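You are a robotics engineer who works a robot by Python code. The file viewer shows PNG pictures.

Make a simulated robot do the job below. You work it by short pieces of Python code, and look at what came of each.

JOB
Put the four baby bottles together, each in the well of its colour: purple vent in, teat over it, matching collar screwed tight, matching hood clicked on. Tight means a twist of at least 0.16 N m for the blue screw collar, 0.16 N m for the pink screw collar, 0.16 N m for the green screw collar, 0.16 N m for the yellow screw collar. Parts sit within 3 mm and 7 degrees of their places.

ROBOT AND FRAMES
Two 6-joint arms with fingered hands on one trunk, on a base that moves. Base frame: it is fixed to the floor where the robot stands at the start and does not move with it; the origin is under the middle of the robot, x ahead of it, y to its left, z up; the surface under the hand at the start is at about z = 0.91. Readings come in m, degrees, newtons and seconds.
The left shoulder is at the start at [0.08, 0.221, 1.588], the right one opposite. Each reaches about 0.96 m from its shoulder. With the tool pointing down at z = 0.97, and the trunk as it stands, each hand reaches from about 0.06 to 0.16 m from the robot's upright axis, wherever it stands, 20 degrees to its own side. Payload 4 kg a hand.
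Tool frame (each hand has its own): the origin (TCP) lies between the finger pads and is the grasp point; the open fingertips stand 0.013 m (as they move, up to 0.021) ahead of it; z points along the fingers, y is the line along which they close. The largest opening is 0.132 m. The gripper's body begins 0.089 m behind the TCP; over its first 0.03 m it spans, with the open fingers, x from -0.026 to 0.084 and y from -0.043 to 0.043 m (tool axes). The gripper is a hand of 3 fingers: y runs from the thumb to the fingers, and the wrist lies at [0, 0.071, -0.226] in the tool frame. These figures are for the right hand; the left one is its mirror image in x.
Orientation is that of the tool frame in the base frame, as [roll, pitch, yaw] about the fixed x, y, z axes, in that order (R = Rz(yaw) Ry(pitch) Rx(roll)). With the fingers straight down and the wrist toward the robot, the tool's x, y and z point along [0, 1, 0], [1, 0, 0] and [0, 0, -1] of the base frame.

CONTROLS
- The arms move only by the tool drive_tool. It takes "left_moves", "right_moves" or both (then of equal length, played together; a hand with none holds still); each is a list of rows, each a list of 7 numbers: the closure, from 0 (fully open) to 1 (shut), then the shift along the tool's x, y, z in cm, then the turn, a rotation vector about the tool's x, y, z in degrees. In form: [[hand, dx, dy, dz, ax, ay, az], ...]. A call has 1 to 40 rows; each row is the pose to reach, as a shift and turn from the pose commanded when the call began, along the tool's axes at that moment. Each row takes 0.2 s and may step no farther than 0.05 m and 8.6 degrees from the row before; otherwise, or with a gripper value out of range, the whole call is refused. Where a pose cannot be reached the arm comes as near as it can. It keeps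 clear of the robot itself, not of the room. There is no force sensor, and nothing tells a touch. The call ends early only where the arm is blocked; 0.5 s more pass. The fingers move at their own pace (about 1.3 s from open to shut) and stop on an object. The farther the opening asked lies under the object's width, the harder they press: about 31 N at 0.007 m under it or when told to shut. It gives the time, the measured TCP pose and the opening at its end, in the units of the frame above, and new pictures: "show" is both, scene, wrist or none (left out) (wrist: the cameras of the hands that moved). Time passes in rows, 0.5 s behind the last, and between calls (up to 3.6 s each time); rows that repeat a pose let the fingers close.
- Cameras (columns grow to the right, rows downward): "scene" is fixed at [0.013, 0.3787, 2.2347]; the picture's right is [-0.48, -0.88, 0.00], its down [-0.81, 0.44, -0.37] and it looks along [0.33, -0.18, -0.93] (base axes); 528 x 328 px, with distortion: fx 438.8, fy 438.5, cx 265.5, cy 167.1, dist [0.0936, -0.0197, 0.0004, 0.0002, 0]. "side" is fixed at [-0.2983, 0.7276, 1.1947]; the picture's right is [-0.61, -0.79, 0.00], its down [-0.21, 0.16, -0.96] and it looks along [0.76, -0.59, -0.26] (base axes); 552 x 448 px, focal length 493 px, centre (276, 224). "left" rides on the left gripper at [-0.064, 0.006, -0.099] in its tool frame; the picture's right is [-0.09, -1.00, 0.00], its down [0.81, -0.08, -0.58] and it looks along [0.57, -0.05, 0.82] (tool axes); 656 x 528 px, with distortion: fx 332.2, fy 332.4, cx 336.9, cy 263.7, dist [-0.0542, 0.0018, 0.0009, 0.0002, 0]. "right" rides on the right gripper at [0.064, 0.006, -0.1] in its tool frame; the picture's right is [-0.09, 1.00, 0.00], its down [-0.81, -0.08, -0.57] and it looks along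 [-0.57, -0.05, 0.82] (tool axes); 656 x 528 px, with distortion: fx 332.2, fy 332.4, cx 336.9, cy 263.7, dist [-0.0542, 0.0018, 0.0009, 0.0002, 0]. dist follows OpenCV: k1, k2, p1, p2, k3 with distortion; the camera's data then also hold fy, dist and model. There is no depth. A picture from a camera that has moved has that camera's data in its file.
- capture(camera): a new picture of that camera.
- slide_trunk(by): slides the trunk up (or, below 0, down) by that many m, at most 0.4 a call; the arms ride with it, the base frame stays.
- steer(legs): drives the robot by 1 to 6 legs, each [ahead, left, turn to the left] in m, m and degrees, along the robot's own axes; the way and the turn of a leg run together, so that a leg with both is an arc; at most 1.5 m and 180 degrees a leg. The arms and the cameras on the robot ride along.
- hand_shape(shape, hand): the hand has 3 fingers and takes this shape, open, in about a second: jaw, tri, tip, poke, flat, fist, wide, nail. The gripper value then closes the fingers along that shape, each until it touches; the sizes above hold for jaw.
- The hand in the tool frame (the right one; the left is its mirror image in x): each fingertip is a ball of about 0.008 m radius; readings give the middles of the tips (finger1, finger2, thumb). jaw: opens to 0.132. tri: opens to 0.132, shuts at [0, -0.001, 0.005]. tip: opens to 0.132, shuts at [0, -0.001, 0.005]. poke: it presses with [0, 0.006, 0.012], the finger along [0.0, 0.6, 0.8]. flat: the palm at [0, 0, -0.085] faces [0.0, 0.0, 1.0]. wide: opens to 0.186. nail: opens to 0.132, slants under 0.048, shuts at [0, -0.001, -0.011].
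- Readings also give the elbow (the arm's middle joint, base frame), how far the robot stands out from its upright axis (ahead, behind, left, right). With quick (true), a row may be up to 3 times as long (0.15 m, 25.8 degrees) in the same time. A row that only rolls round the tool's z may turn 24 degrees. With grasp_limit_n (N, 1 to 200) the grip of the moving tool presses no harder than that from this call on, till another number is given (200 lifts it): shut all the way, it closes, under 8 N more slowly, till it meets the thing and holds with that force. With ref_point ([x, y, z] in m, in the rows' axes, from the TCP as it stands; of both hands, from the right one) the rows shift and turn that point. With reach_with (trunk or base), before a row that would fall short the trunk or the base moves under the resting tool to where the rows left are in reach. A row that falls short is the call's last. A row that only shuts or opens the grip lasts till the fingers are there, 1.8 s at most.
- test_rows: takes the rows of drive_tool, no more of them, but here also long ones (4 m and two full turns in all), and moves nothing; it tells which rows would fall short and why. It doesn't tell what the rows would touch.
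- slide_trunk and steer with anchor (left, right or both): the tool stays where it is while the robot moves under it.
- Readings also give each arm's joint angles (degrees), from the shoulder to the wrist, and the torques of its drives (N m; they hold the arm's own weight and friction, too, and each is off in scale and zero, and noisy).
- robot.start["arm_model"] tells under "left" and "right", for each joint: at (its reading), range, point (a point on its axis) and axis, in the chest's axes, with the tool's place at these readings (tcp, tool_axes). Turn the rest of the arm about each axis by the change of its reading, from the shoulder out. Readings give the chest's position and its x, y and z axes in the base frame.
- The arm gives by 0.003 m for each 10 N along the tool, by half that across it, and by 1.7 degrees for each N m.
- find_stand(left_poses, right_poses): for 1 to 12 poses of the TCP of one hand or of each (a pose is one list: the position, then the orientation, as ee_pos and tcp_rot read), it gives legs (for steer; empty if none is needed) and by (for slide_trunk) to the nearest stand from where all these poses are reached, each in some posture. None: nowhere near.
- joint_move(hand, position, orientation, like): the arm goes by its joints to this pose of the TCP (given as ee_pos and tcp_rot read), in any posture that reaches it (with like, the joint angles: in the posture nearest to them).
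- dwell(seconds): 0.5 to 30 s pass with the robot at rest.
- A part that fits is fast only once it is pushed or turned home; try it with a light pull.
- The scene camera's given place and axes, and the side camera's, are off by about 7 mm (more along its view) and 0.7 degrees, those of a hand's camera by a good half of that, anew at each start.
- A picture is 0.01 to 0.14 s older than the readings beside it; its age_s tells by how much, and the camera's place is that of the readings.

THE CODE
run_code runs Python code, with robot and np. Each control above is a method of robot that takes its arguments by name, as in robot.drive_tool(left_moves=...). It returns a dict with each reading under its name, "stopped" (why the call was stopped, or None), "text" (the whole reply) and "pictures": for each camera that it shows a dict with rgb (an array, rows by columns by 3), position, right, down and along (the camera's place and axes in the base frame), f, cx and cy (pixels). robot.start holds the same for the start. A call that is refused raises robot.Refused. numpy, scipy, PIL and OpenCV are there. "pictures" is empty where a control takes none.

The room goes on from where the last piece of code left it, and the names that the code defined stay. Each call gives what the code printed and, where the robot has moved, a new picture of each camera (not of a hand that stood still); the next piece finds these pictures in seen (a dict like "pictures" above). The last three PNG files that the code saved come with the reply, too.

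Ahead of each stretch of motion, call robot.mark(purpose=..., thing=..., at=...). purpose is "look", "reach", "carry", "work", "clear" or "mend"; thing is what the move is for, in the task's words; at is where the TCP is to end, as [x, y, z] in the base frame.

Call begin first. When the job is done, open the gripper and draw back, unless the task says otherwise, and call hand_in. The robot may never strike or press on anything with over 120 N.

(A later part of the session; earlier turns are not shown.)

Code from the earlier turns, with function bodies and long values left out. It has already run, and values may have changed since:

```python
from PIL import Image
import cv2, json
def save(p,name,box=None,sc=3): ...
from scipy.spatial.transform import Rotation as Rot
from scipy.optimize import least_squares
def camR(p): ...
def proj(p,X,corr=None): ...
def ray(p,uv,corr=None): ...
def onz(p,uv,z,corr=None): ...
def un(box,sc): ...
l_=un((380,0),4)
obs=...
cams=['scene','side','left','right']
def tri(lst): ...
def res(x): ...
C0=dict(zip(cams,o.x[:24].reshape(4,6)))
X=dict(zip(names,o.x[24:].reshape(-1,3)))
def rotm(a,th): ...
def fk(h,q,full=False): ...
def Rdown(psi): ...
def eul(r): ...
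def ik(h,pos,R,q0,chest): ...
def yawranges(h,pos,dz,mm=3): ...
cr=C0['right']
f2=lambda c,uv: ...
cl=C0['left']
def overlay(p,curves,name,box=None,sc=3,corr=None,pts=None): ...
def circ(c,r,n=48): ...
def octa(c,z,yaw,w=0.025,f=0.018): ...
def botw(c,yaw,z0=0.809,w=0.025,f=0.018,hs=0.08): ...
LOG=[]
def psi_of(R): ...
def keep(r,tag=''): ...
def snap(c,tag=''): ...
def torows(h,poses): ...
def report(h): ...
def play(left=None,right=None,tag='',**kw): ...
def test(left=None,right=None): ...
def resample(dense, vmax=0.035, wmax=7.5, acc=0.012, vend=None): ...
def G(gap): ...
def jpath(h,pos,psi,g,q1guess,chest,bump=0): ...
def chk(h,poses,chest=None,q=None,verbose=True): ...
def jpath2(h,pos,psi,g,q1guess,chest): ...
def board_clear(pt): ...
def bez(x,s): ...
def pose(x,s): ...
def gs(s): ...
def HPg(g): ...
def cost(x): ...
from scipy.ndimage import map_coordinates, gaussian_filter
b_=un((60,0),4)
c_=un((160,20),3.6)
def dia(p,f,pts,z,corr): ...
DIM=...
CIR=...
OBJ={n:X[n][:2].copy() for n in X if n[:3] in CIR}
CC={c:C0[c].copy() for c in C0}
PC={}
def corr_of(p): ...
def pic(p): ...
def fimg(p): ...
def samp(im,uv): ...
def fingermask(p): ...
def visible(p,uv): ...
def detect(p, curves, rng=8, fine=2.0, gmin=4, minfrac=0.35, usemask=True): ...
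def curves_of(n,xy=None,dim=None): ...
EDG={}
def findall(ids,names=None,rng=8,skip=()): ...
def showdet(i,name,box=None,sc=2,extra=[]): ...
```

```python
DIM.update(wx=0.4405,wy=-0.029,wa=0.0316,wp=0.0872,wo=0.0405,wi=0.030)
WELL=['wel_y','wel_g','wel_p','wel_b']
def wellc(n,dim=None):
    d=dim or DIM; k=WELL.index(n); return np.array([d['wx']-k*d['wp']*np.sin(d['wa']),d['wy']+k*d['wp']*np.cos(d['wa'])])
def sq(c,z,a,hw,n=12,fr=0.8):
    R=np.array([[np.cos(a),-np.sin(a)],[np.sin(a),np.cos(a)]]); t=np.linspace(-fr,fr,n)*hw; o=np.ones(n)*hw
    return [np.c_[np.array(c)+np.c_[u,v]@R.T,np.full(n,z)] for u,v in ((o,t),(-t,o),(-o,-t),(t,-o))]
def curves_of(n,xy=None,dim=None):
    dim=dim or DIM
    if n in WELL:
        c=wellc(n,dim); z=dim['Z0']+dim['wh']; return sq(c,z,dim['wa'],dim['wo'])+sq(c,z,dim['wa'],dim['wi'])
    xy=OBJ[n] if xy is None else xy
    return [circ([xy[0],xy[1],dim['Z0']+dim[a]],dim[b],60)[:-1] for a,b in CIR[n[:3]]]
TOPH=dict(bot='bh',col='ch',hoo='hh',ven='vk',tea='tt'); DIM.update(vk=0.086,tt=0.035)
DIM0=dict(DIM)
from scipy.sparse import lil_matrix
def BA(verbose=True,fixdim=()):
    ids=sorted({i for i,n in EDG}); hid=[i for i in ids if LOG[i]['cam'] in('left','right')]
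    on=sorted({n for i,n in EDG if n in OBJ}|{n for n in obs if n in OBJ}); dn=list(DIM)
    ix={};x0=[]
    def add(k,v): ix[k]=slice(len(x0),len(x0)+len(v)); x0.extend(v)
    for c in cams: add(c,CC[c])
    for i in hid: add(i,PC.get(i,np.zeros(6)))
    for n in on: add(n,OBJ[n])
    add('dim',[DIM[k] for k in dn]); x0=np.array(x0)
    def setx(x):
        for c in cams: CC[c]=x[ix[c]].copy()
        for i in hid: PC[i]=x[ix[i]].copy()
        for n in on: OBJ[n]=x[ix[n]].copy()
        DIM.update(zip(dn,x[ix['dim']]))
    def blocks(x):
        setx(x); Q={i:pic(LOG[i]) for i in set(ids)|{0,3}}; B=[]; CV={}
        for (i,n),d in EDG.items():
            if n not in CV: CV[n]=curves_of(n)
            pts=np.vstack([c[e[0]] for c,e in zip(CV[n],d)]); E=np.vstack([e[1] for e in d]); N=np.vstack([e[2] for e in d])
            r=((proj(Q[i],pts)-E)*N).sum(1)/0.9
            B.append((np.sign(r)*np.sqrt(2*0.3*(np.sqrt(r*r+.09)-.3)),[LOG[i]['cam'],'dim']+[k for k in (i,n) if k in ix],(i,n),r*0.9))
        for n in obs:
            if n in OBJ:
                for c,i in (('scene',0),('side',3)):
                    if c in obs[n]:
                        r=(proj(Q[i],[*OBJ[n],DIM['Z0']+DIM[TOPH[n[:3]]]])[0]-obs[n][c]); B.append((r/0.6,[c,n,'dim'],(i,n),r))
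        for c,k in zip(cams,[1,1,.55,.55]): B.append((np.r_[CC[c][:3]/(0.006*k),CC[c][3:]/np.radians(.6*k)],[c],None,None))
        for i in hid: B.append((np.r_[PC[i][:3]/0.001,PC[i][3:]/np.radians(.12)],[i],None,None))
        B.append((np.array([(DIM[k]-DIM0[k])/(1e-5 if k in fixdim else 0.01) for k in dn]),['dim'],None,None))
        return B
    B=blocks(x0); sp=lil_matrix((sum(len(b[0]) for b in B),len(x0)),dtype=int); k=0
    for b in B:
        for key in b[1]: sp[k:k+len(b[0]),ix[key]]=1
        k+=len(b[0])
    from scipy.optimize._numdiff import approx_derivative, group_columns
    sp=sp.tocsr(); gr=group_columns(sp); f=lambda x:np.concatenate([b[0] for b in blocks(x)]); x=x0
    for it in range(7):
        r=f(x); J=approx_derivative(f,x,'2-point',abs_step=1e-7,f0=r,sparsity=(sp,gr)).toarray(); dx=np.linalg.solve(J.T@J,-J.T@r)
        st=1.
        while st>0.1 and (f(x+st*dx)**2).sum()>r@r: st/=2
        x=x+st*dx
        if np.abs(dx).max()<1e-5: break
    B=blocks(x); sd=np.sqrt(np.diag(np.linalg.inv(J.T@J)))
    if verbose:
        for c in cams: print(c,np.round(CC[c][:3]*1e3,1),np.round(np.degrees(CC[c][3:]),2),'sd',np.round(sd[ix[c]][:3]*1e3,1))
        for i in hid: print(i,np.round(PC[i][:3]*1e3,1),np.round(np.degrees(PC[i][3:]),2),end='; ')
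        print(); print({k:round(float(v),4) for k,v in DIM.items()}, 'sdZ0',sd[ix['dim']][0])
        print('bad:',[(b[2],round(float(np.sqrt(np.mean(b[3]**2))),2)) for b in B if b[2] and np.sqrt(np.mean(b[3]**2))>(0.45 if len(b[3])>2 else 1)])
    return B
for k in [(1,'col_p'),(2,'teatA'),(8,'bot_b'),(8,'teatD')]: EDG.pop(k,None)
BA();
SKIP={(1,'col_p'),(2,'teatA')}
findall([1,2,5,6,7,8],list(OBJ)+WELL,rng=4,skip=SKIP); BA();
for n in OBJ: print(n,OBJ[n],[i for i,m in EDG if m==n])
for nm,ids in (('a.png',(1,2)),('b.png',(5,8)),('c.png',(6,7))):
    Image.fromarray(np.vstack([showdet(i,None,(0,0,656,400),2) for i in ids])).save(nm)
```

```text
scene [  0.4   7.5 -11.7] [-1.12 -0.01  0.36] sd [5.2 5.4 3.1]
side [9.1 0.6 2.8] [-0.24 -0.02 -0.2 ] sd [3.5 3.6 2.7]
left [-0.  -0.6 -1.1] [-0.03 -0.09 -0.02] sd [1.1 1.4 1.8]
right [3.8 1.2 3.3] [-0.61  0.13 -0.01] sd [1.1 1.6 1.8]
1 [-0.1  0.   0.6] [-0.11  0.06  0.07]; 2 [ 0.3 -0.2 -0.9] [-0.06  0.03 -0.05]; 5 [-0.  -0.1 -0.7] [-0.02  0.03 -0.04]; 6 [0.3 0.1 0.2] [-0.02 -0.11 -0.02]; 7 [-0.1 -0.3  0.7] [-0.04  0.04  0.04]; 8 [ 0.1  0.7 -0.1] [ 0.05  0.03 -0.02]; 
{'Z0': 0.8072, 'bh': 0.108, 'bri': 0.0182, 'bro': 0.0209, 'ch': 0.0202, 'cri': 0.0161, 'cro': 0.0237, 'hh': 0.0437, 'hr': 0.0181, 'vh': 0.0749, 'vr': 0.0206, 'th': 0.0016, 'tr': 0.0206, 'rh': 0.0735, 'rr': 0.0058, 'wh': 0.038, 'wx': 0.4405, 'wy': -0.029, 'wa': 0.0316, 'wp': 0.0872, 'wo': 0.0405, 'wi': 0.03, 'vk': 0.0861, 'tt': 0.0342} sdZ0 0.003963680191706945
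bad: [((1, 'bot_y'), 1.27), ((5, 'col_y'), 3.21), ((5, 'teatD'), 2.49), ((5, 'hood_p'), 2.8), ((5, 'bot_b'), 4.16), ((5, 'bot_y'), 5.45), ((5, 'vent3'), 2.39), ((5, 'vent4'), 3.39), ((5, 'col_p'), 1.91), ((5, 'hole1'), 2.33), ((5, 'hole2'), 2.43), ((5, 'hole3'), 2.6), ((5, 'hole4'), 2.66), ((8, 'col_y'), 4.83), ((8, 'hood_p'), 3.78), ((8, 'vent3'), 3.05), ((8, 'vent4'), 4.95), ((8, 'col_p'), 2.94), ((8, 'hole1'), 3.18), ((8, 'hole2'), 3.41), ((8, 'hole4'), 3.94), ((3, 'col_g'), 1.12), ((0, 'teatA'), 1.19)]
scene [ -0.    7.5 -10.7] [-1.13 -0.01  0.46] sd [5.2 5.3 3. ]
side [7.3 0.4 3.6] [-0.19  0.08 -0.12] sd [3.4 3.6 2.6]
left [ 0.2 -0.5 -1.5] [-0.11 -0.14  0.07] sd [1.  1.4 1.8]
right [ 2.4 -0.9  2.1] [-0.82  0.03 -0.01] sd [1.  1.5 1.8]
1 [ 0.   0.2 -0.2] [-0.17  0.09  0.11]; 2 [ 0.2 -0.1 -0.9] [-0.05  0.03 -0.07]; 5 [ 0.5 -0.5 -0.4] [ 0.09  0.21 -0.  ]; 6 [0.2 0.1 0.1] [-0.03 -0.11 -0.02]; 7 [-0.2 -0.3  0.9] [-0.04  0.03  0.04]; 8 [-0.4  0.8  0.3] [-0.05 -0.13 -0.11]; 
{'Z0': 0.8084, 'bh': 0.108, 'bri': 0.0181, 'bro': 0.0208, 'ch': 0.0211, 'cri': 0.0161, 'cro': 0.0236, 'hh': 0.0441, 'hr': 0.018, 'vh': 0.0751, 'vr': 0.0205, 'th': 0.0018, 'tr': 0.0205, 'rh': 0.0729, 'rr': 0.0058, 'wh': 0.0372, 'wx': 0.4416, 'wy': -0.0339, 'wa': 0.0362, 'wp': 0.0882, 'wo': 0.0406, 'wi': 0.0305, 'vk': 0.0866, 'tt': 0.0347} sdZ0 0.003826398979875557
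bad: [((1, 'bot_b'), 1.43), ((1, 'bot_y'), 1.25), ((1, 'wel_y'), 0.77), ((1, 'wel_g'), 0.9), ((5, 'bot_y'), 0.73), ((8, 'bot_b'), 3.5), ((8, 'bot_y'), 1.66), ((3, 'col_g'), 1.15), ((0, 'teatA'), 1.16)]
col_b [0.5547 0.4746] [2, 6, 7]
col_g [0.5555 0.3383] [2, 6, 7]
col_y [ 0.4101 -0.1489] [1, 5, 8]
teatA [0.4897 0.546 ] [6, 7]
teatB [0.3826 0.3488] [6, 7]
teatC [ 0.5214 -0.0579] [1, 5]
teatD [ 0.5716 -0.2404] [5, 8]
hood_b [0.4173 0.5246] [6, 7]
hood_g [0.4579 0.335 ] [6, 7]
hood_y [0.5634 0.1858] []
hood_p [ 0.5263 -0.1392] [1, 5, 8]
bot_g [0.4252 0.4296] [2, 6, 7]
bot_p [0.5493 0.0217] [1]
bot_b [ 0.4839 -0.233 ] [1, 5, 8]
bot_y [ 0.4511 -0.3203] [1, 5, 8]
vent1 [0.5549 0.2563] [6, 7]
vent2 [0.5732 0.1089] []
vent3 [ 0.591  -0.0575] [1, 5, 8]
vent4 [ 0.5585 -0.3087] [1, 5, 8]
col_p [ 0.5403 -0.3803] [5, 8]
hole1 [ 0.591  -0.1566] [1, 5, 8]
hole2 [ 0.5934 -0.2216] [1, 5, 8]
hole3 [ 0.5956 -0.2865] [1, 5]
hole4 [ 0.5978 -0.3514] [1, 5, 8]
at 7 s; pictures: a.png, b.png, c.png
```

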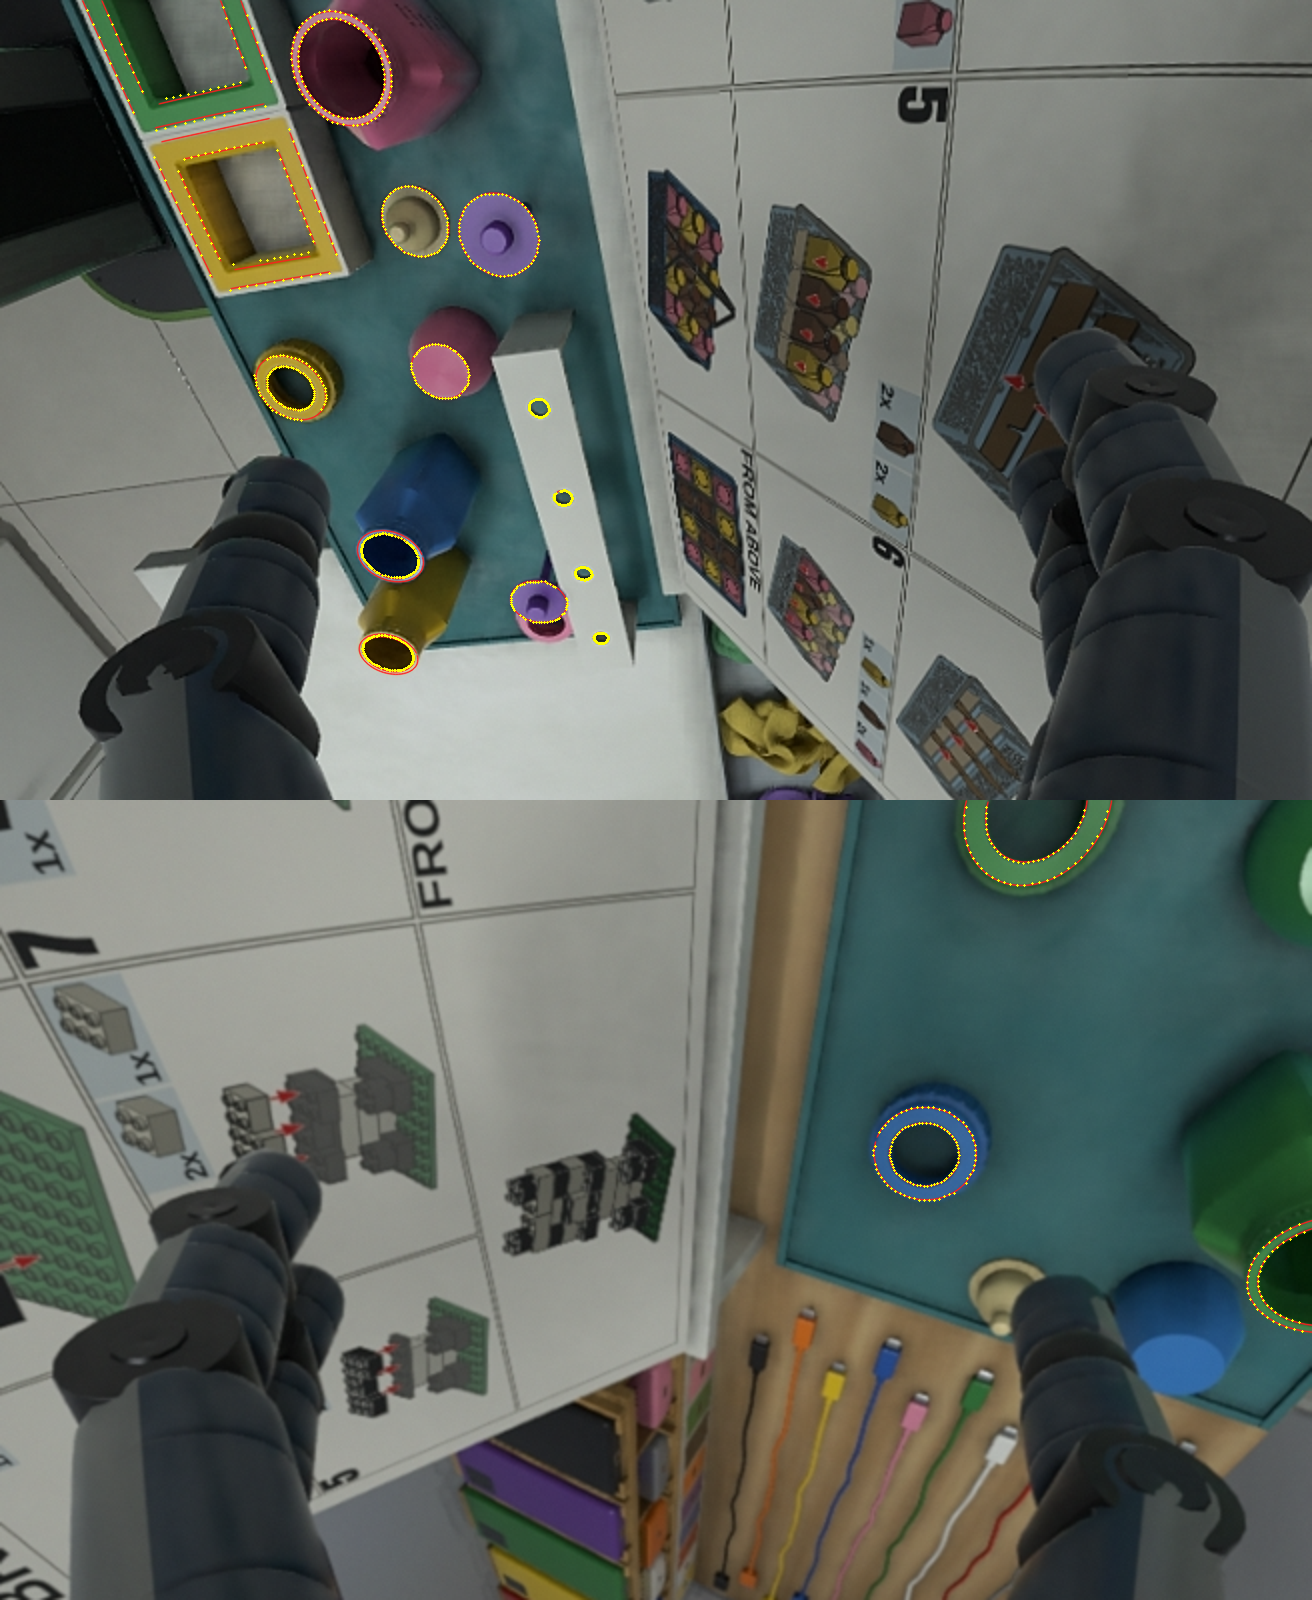

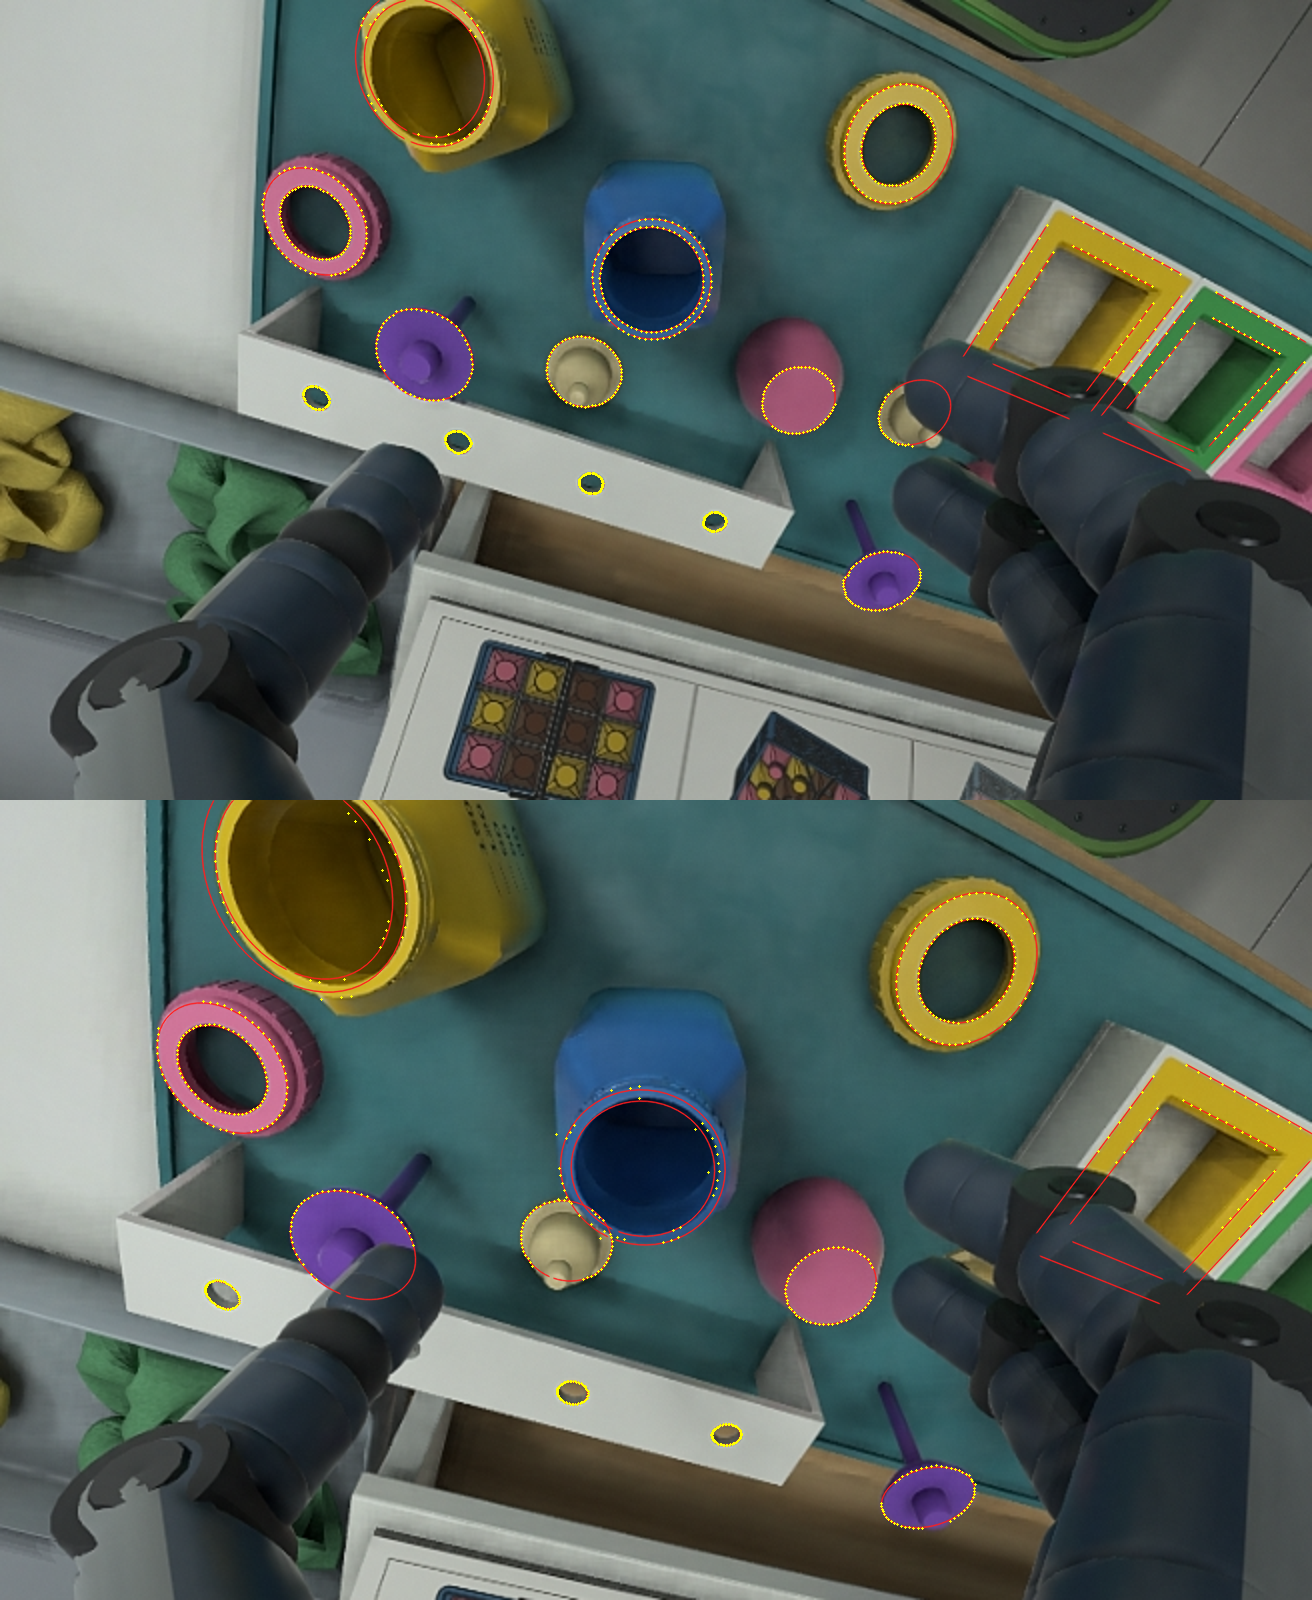

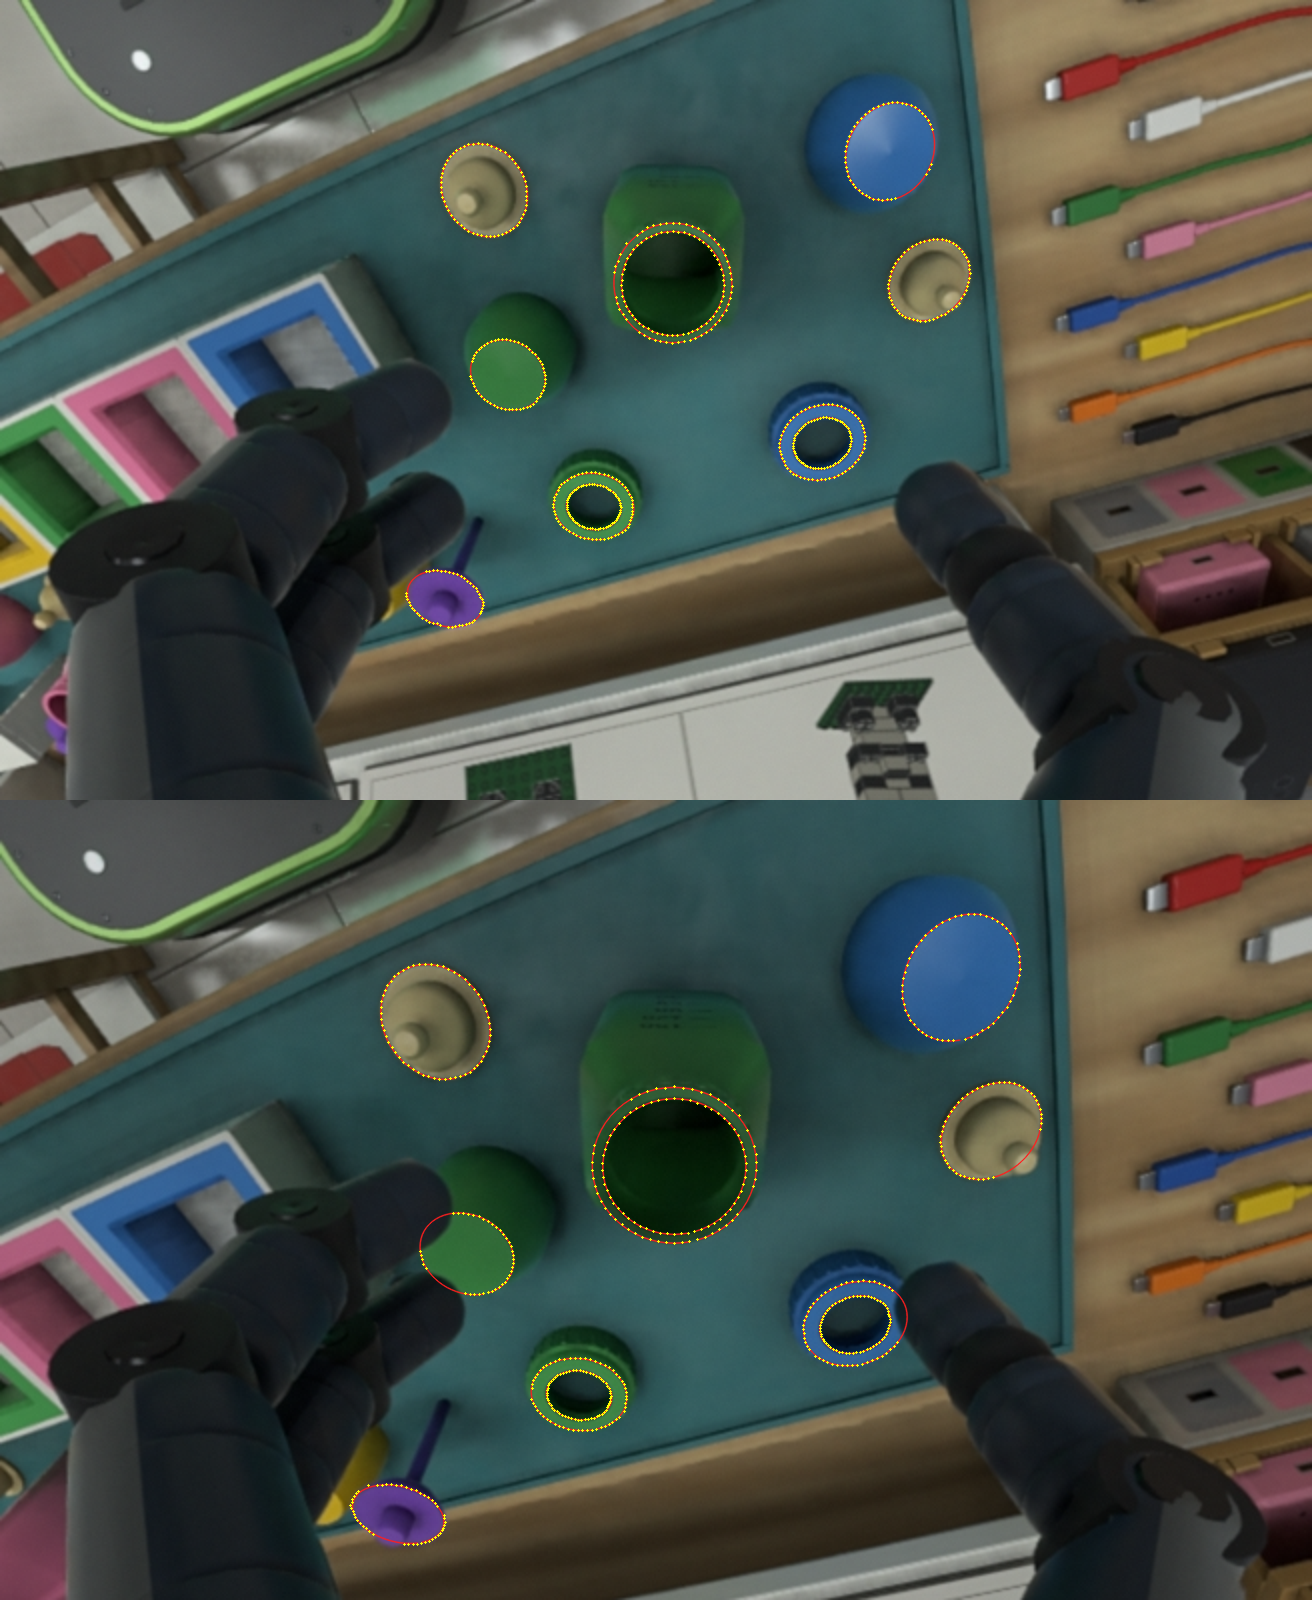

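```python
DIM.update(woy=0.0415); DIM0['woy']=0.0415
def sq(c,z,a,hw,hy=None,n=12,fr=0.8):
    hy=hy or hw; R=np.array([[np.cos(a),-np.sin(a)],[np.sin(a),np.cos(a)]]); t=np.linspace(-fr,fr,n); o=np.ones(n)
    return [np.c_[np.array(c)+np.c_[u*hw,v*hy]@R.T,np.full(n,z)] for u,v in ((o,t),(-t,o),(-o,-t),(t,-o))]
def curves_of(n,xy=None,dim=None):
    dim=dim or DIM
    if n in WELL:
        c=wellc(n,dim); z=dim['Z0']+dim['wh']; return sq(c,z,dim['wa'],dim['wo'],dim['woy'])+sq(c,z,dim['wa'],dim['wi'])
    xy=OBJ[n] if xy is None else xy
    return [circ([xy[0],xy[1],dim['Z0']+dim[a]],dim[b],60)[:-1] for a,b in CIR[n[:3]]]
from scipy.optimize._numdiff import approx_derivative, group_columns
EXTRA=[]
def BA(verbose=True,fixdim=()):
    ids=sorted({i for i,n in EDG}); hid=[i for i in ids if LOG[i]['cam'] in('left','right')]
    on=sorted({n for i,n in EDG if n in OBJ}|{n for n in obs if n in OBJ}); dn=list(DIM)
    ix={};x0=[]
    def add(k,v): ix[k]=slice(len(x0),len(x0)+len(v)); x0.extend(v)
    for c in cams: add(c,CC[c])
    for i in hid: add(i,PC.get(i,np.zeros(6)))
    for n in on: add(n,OBJ[n])
    add('dim',[DIM[k] for k in dn]); x0=np.array(x0)
    def setx(x):
        for c in cams: CC[c]=x[ix[c]].copy()
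        for i in hid: PC[i]=x[ix[i]].copy()
        for n in on: OBJ[n]=x[ix[n]].copy()
        DIM.update(zip(dn,x[ix['dim']]))
    ED={k:(np.vstack([e[1] for e in d]),np.vstack([e[2] for e in d])) for k,d in EDG.items()}
    def blocks(x):
        setx(x); Q={i:pic(LOG[i]) for i in set(ids)|{0,3}}; B=[]; CV={}
        for (i,n),d in EDG.items():
            if n not in CV: CV[n]=curves_of(n)
            pts=np.vstack([c[e[0]] for c,e in zip(CV[n],d)]); E,N=ED[(i,n)]
            r=((proj(Q[i],pts)-E)*N).sum(1)
            B.append((r/0.8,[LOG[i]['cam'],'dim']+[k for k in (i,n) if k in ix],(i,n),r))
        for n in obs:
            if n in OBJ:
                for c,i in (('scene',0),('side',3)):
                    if c in obs[n]:
                        r=(proj(Q[i],[*OBJ[n],DIM['Z0']+DIM[TOPH[n[:3]]]])[0]-obs[n][c]); B.append((r/0.6,[c,n,'dim'],(i,n),r))
        for c,k in zip(cams,[1,1,.55,.55]): B.append((np.r_[CC[c][:3]/(0.006*k),CC[c][3:]/np.radians(.6*k)],[c],None,None))
        for i in hid: B.append((np.r_[PC[i][:3]/0.001,PC[i][3:]/np.radians(.12)],[i],None,None))
        for fn,keys in EXTRA: B.append((np.atleast_1d(fn()),keys,None,None))
        B.append((np.array([(DIM[k]-DIM0[k])/(1e-5 if k in fixdim else 0.01) for k in dn]),['dim'],None,None))
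        return B
    B=blocks(x0); sp=lil_matrix((sum(len(b[0]) for b in B),len(x0)),dtype=int); k=0
    for b in B:
        for key in b[1]: sp[k:k+len(b[0]),ix[key]]=1
        k+=len(b[0])
    rob=np.concatenate([np.full(len(b[0]),b[2] is not None and len(b[0])>2) for b in B])
    sp=sp.tocsr(); gr=group_columns(sp); f=lambda x:np.concatenate([b[0] for b in blocks(x)]); x=x0
    for it in range(3):
        r=f(x); J=approx_derivative(f,x,'2-point',abs_step=1e-7,f0=r,sparsity=(sp,gr)).toarray(); dx=np.zeros(len(x))
        for k in range(12):
            rr=r+J@dx; w=np.where(rob,1/(1+(rr/(2 if it==0 and k<4 else 0.5))**2),1); H=J.T@(w[:,None]*J); dx=np.linalg.solve(H,-J.T@(w*r))
        x=x+dx
        if np.abs(dx).max()<5e-5: break
    B=blocks(x); sd=np.sqrt(np.diag(np.linalg.inv(H)))
    if verbose:
        for c in cams: print(c,np.round(CC[c][:3]*1e3,1),np.round(np.degrees(CC[c][3:]),2),'sd',np.round(sd[ix[c]][:3]*1e3,1))
        for i in hid[-10:]: print(i,np.round(PC[i][:3]*1e3,1),np.round(np.degrees(PC[i][3:]),2),end='; ')
        print(); print({k:round(float(v),4) for k,v in DIM.items()})
        print('bad:',[(b[2],round(float(np.sqrt(np.mean(b[3]**2))),2)) for b in B if b[2] and np.sqrt(np.mean(b[3]**2))>(0.45 if len(b[3])>2 else 1)])
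    return B
SKIP|={(1,'bot_b'),(1,'bot_y')}
findall([1,2,5,6,7,8],list(OBJ)+WELL,rng=9,skip=SKIP); BA(False)
findall([1,2,5,6,7,8],list(OBJ)+WELL,rng=2,skip=SKIP); BA()
for n in OBJ: print(n,OBJ[n],[i for i,m in EDG if m==n])
def ballc(q,c,r):
    v=c-q['position']; d=np.linalg.norm(v); v=v/d; a=np.cross(v,[0.3,0.5,0.8]); a/=np.linalg.norm(a); b=np.cross(v,a); t=np.linspace(0,2*np.pi,61)
    return c-v*r*r/d+r*np.sqrt(1-r*r/d/d)*(np.outer(np.cos(t),a)+np.outer(np.sin(t),b))
def tipview(i,name,box=(130,130,560,330),sc=3.4,extra=[]):
    p=LOG[i]; h=p['cam']; q=pic({k:v for k,v in p.items() if k!='id'}); o,R=p[h+'_pose']
    return overlay(q,[ballc(q,o+R@t,0.008) for t in np.array(p[h+'_tips'])]+extra,name,box,sc)
Image.fromarray(np.vstack([tipview(7,None),tipview(8,None)])).save('a.png')
showdet(8,'b.png',(0,0,656,400),2);
```

```text
scene [ 1.1  7.1 -8.3] [-1.16 -0.07  0.43] sd [5.2 5.3 3. ]
side [ 9.5 -0.3  3.7] [-0.27 -0.06 -0.17] sd [3.4 3.6 2.6]
left [ 0.  -0.2 -1.2] [-0.   -0.1  -0.01] sd [1.  1.4 1.8]
right [2.2 0.5 3.5] [-0.54  0.11  0.08] sd [1.  1.6 1.8]
1 [-0.1 -0.   0.6] [-0.07  0.05  0.05]; 2 [ 0.3 -0.  -0.9] [-0.06  0.02 -0.05]; 5 [-0.1 -0.  -0.9] [ 0.02 -0.01 -0.04]; 6 [0.3 0.1 0.2] [-0.02 -0.11 -0.02]; 7 [-0.2 -0.3  0.8] [-0.03  0.05  0.04]; 8 [0.1 0.4 0.1] [ 0.04  0.04 -0.01]; 
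{'Z0': 0.8076, 'bh': 0.1083, 'bri': 0.0182, 'bro': 0.0209, 'ch': 0.0205, 'cri': 0.0161, 'cro': 0.0236, 'hh': 0.044, 'hr': 0.018, 'vh': 0.0749, 'vr': 0.0204, 'th': 0.0013, 'tr': 0.0206, 'rh': 0.0727, 'rr': 0.0059, 'wh': 0.0379, 'wx': 0.4424, 'wy': -0.0339, 'wa': 0.0352, 'wp': 0.0875, 'wo': 0.0406, 'wi': 0.0307, 'vk': 0.0863, 'tt': 0.0346, 'woy': 0.0406}
bad: [((1, 'wel_y'), 0.87), ((3, 'col_g'), 1.08), ((0, 'teatA'), 1.25)]
col_b [0.5551 0.4748] [2, 6, 7]
col_g [0.556  0.3381] [2, 6, 7]
col_y [ 0.4106 -0.1482] [1, 5, 8]
teatA [0.4898 0.5465] [6, 7]
teatB [0.3826 0.3484] [6, 7]
teatC [ 0.5218 -0.0573] [1, 5]
teatD [ 0.5719 -0.2399] [5, 8]
hood_b [0.4172 0.5248] [6, 7]
hood_g [0.4581 0.3347] [6, 7]
hood_y [0.5636 0.1862] []
hood_p [ 0.5268 -0.1388] [1, 5, 8]
bot_g [0.4253 0.4295] [2, 6, 7]
bot_p [0.5495 0.0218] [1]
bot_b [ 0.4842 -0.2322] [5, 8]
bot_y [ 0.4525 -0.3171] [5, 8]
vent1 [0.5555 0.2561] [6, 7]
vent2 [0.5737 0.1092] []
vent3 [ 0.5913 -0.0574] [1, 5, 8]
vent4 [ 0.559 -0.308] [1, 5, 8]
col_p [ 0.5408 -0.3798] [5, 8]
hole1 [ 0.5914 -0.1564] [1, 5, 8]
hole2 [ 0.5937 -0.2212] [1, 5, 8]
hole3 [ 0.5958 -0.2859] [1, 5]
hole4 [ 0.5981 -0.3505] [1, 5, 8]
at 7 s; pictures: a.png, b.png
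```

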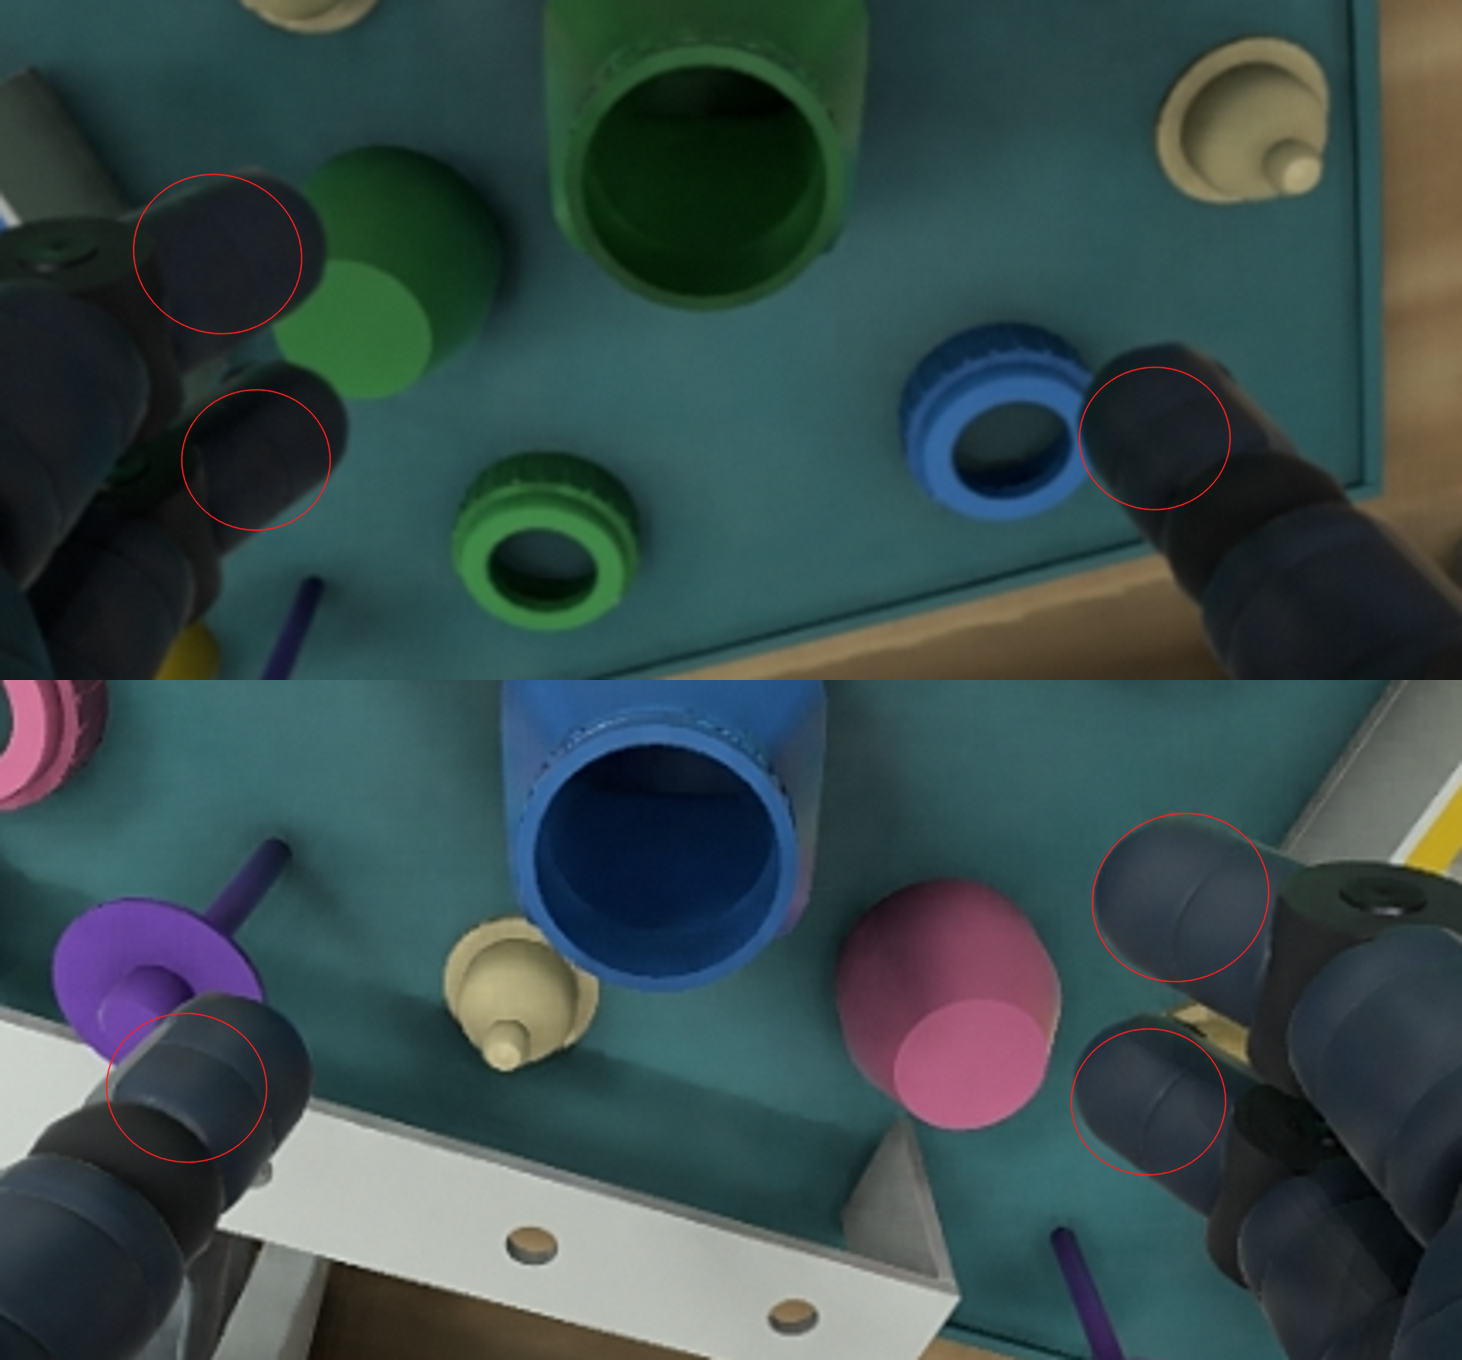

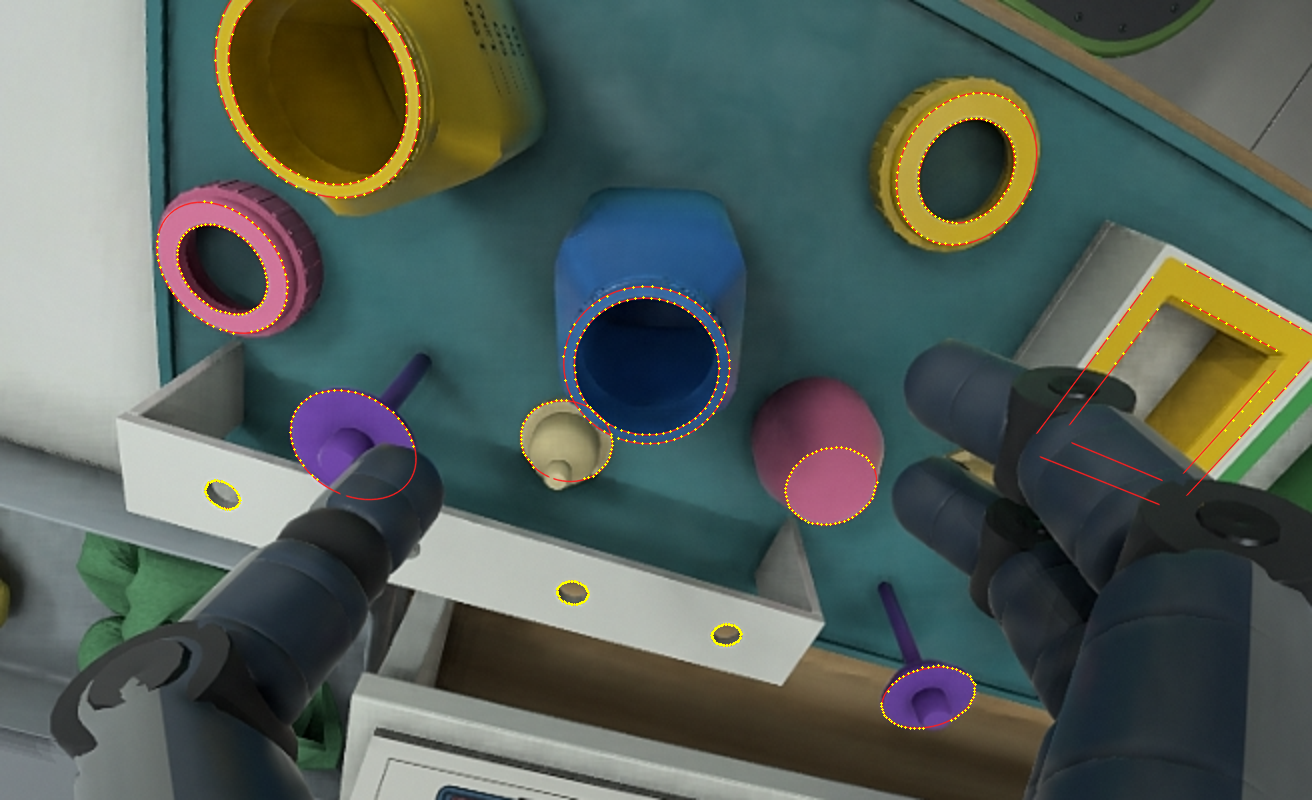

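```python
Z0=DIM['Z0']
def edgepts(p,a,b,z,n=14,w=2.5):
    q=pic(p); im=fimg(p); a=np.array(a);b=np.array(b); U=a+np.outer(np.linspace(0,1,n),b-a); t=(b-a)/np.linalg.norm(b-a); N=np.array([-t[1],t[0]])
    s=np.arange(-w,w+.01,.1); A=U[:,None]+s[None,:,None]*N; gr=np.linalg.norm(samp(im,A+.7*N)-samp(im,A-.7*N),axis=-1)
    wt=np.maximum(gr-.75*gr.max(1,keepdims=True),0); E=U+((wt*s).sum(1)/wt.sum(1))[:,None]*N
    return onz(q,E,z)[:,:2]
def lineinfo(Pn,c):
    m=Pn.mean(0); d=np.linalg.svd(Pn-m)[2][0]; return round(np.degrees(np.arctan2(d[1],d[0]))%90,1), round(abs(d[0]*(c-m)[1]-d[1]*(c-m)[0]),4), round(float(np.abs((Pn-m)@[-d[1],d[0]]).max()),4)
print('green',lineinfo(edgepts(LOG[7],c_(565,271),c_(705,273),Z0),OBJ['bot_g']),lineinfo(edgepts(LOG[2],l_(865,640),l_(1015,520),Z0),OBJ['bot_g']))
print('blue',lineinfo(edgepts(LOG[8],b_(990,375),b_(1140,380),Z0),OBJ['bot_b']),lineinfo(edgepts(LOG[5],(312,81),(345,82),Z0),OBJ['bot_b']))
print('yellow',lineinfo(edgepts(LOG[8],b_(790,40),b_(835,170),Z0),OBJ['bot_y']))
YW=dict(bot_g=-23,bot_p=38,bot_b=29,bot_y=50)
cv_=sum([botw(OBJ[n],YW[n],Z0,0.0255,0.0175,0.078)[:10] for n in YW],[])
overlay(pic(LOG[8]),cv_,'a.png',(90,0,400,230),4.5);overlay(pic(LOG[7]),cv_,'b.png',(270,80,410,230),7);overlay(pic(LOG[1]),cv_,'c.png',(130,0,260,90),8);
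```

```text
green (np.float64(71.4), np.float64(0.027), 0.0006) (np.float64(65.7), np.float64(0.0272), 0.0004)
blue (np.float64(20.8), np.float64(0.0266), 0.0001) (np.float64(21.9), np.float64(0.0264), 0.0006)
yellow (np.float64(43.4), np.float64(0.0249), 0.001)
at 7 s; pictures: a.png, b.png, c.png
```

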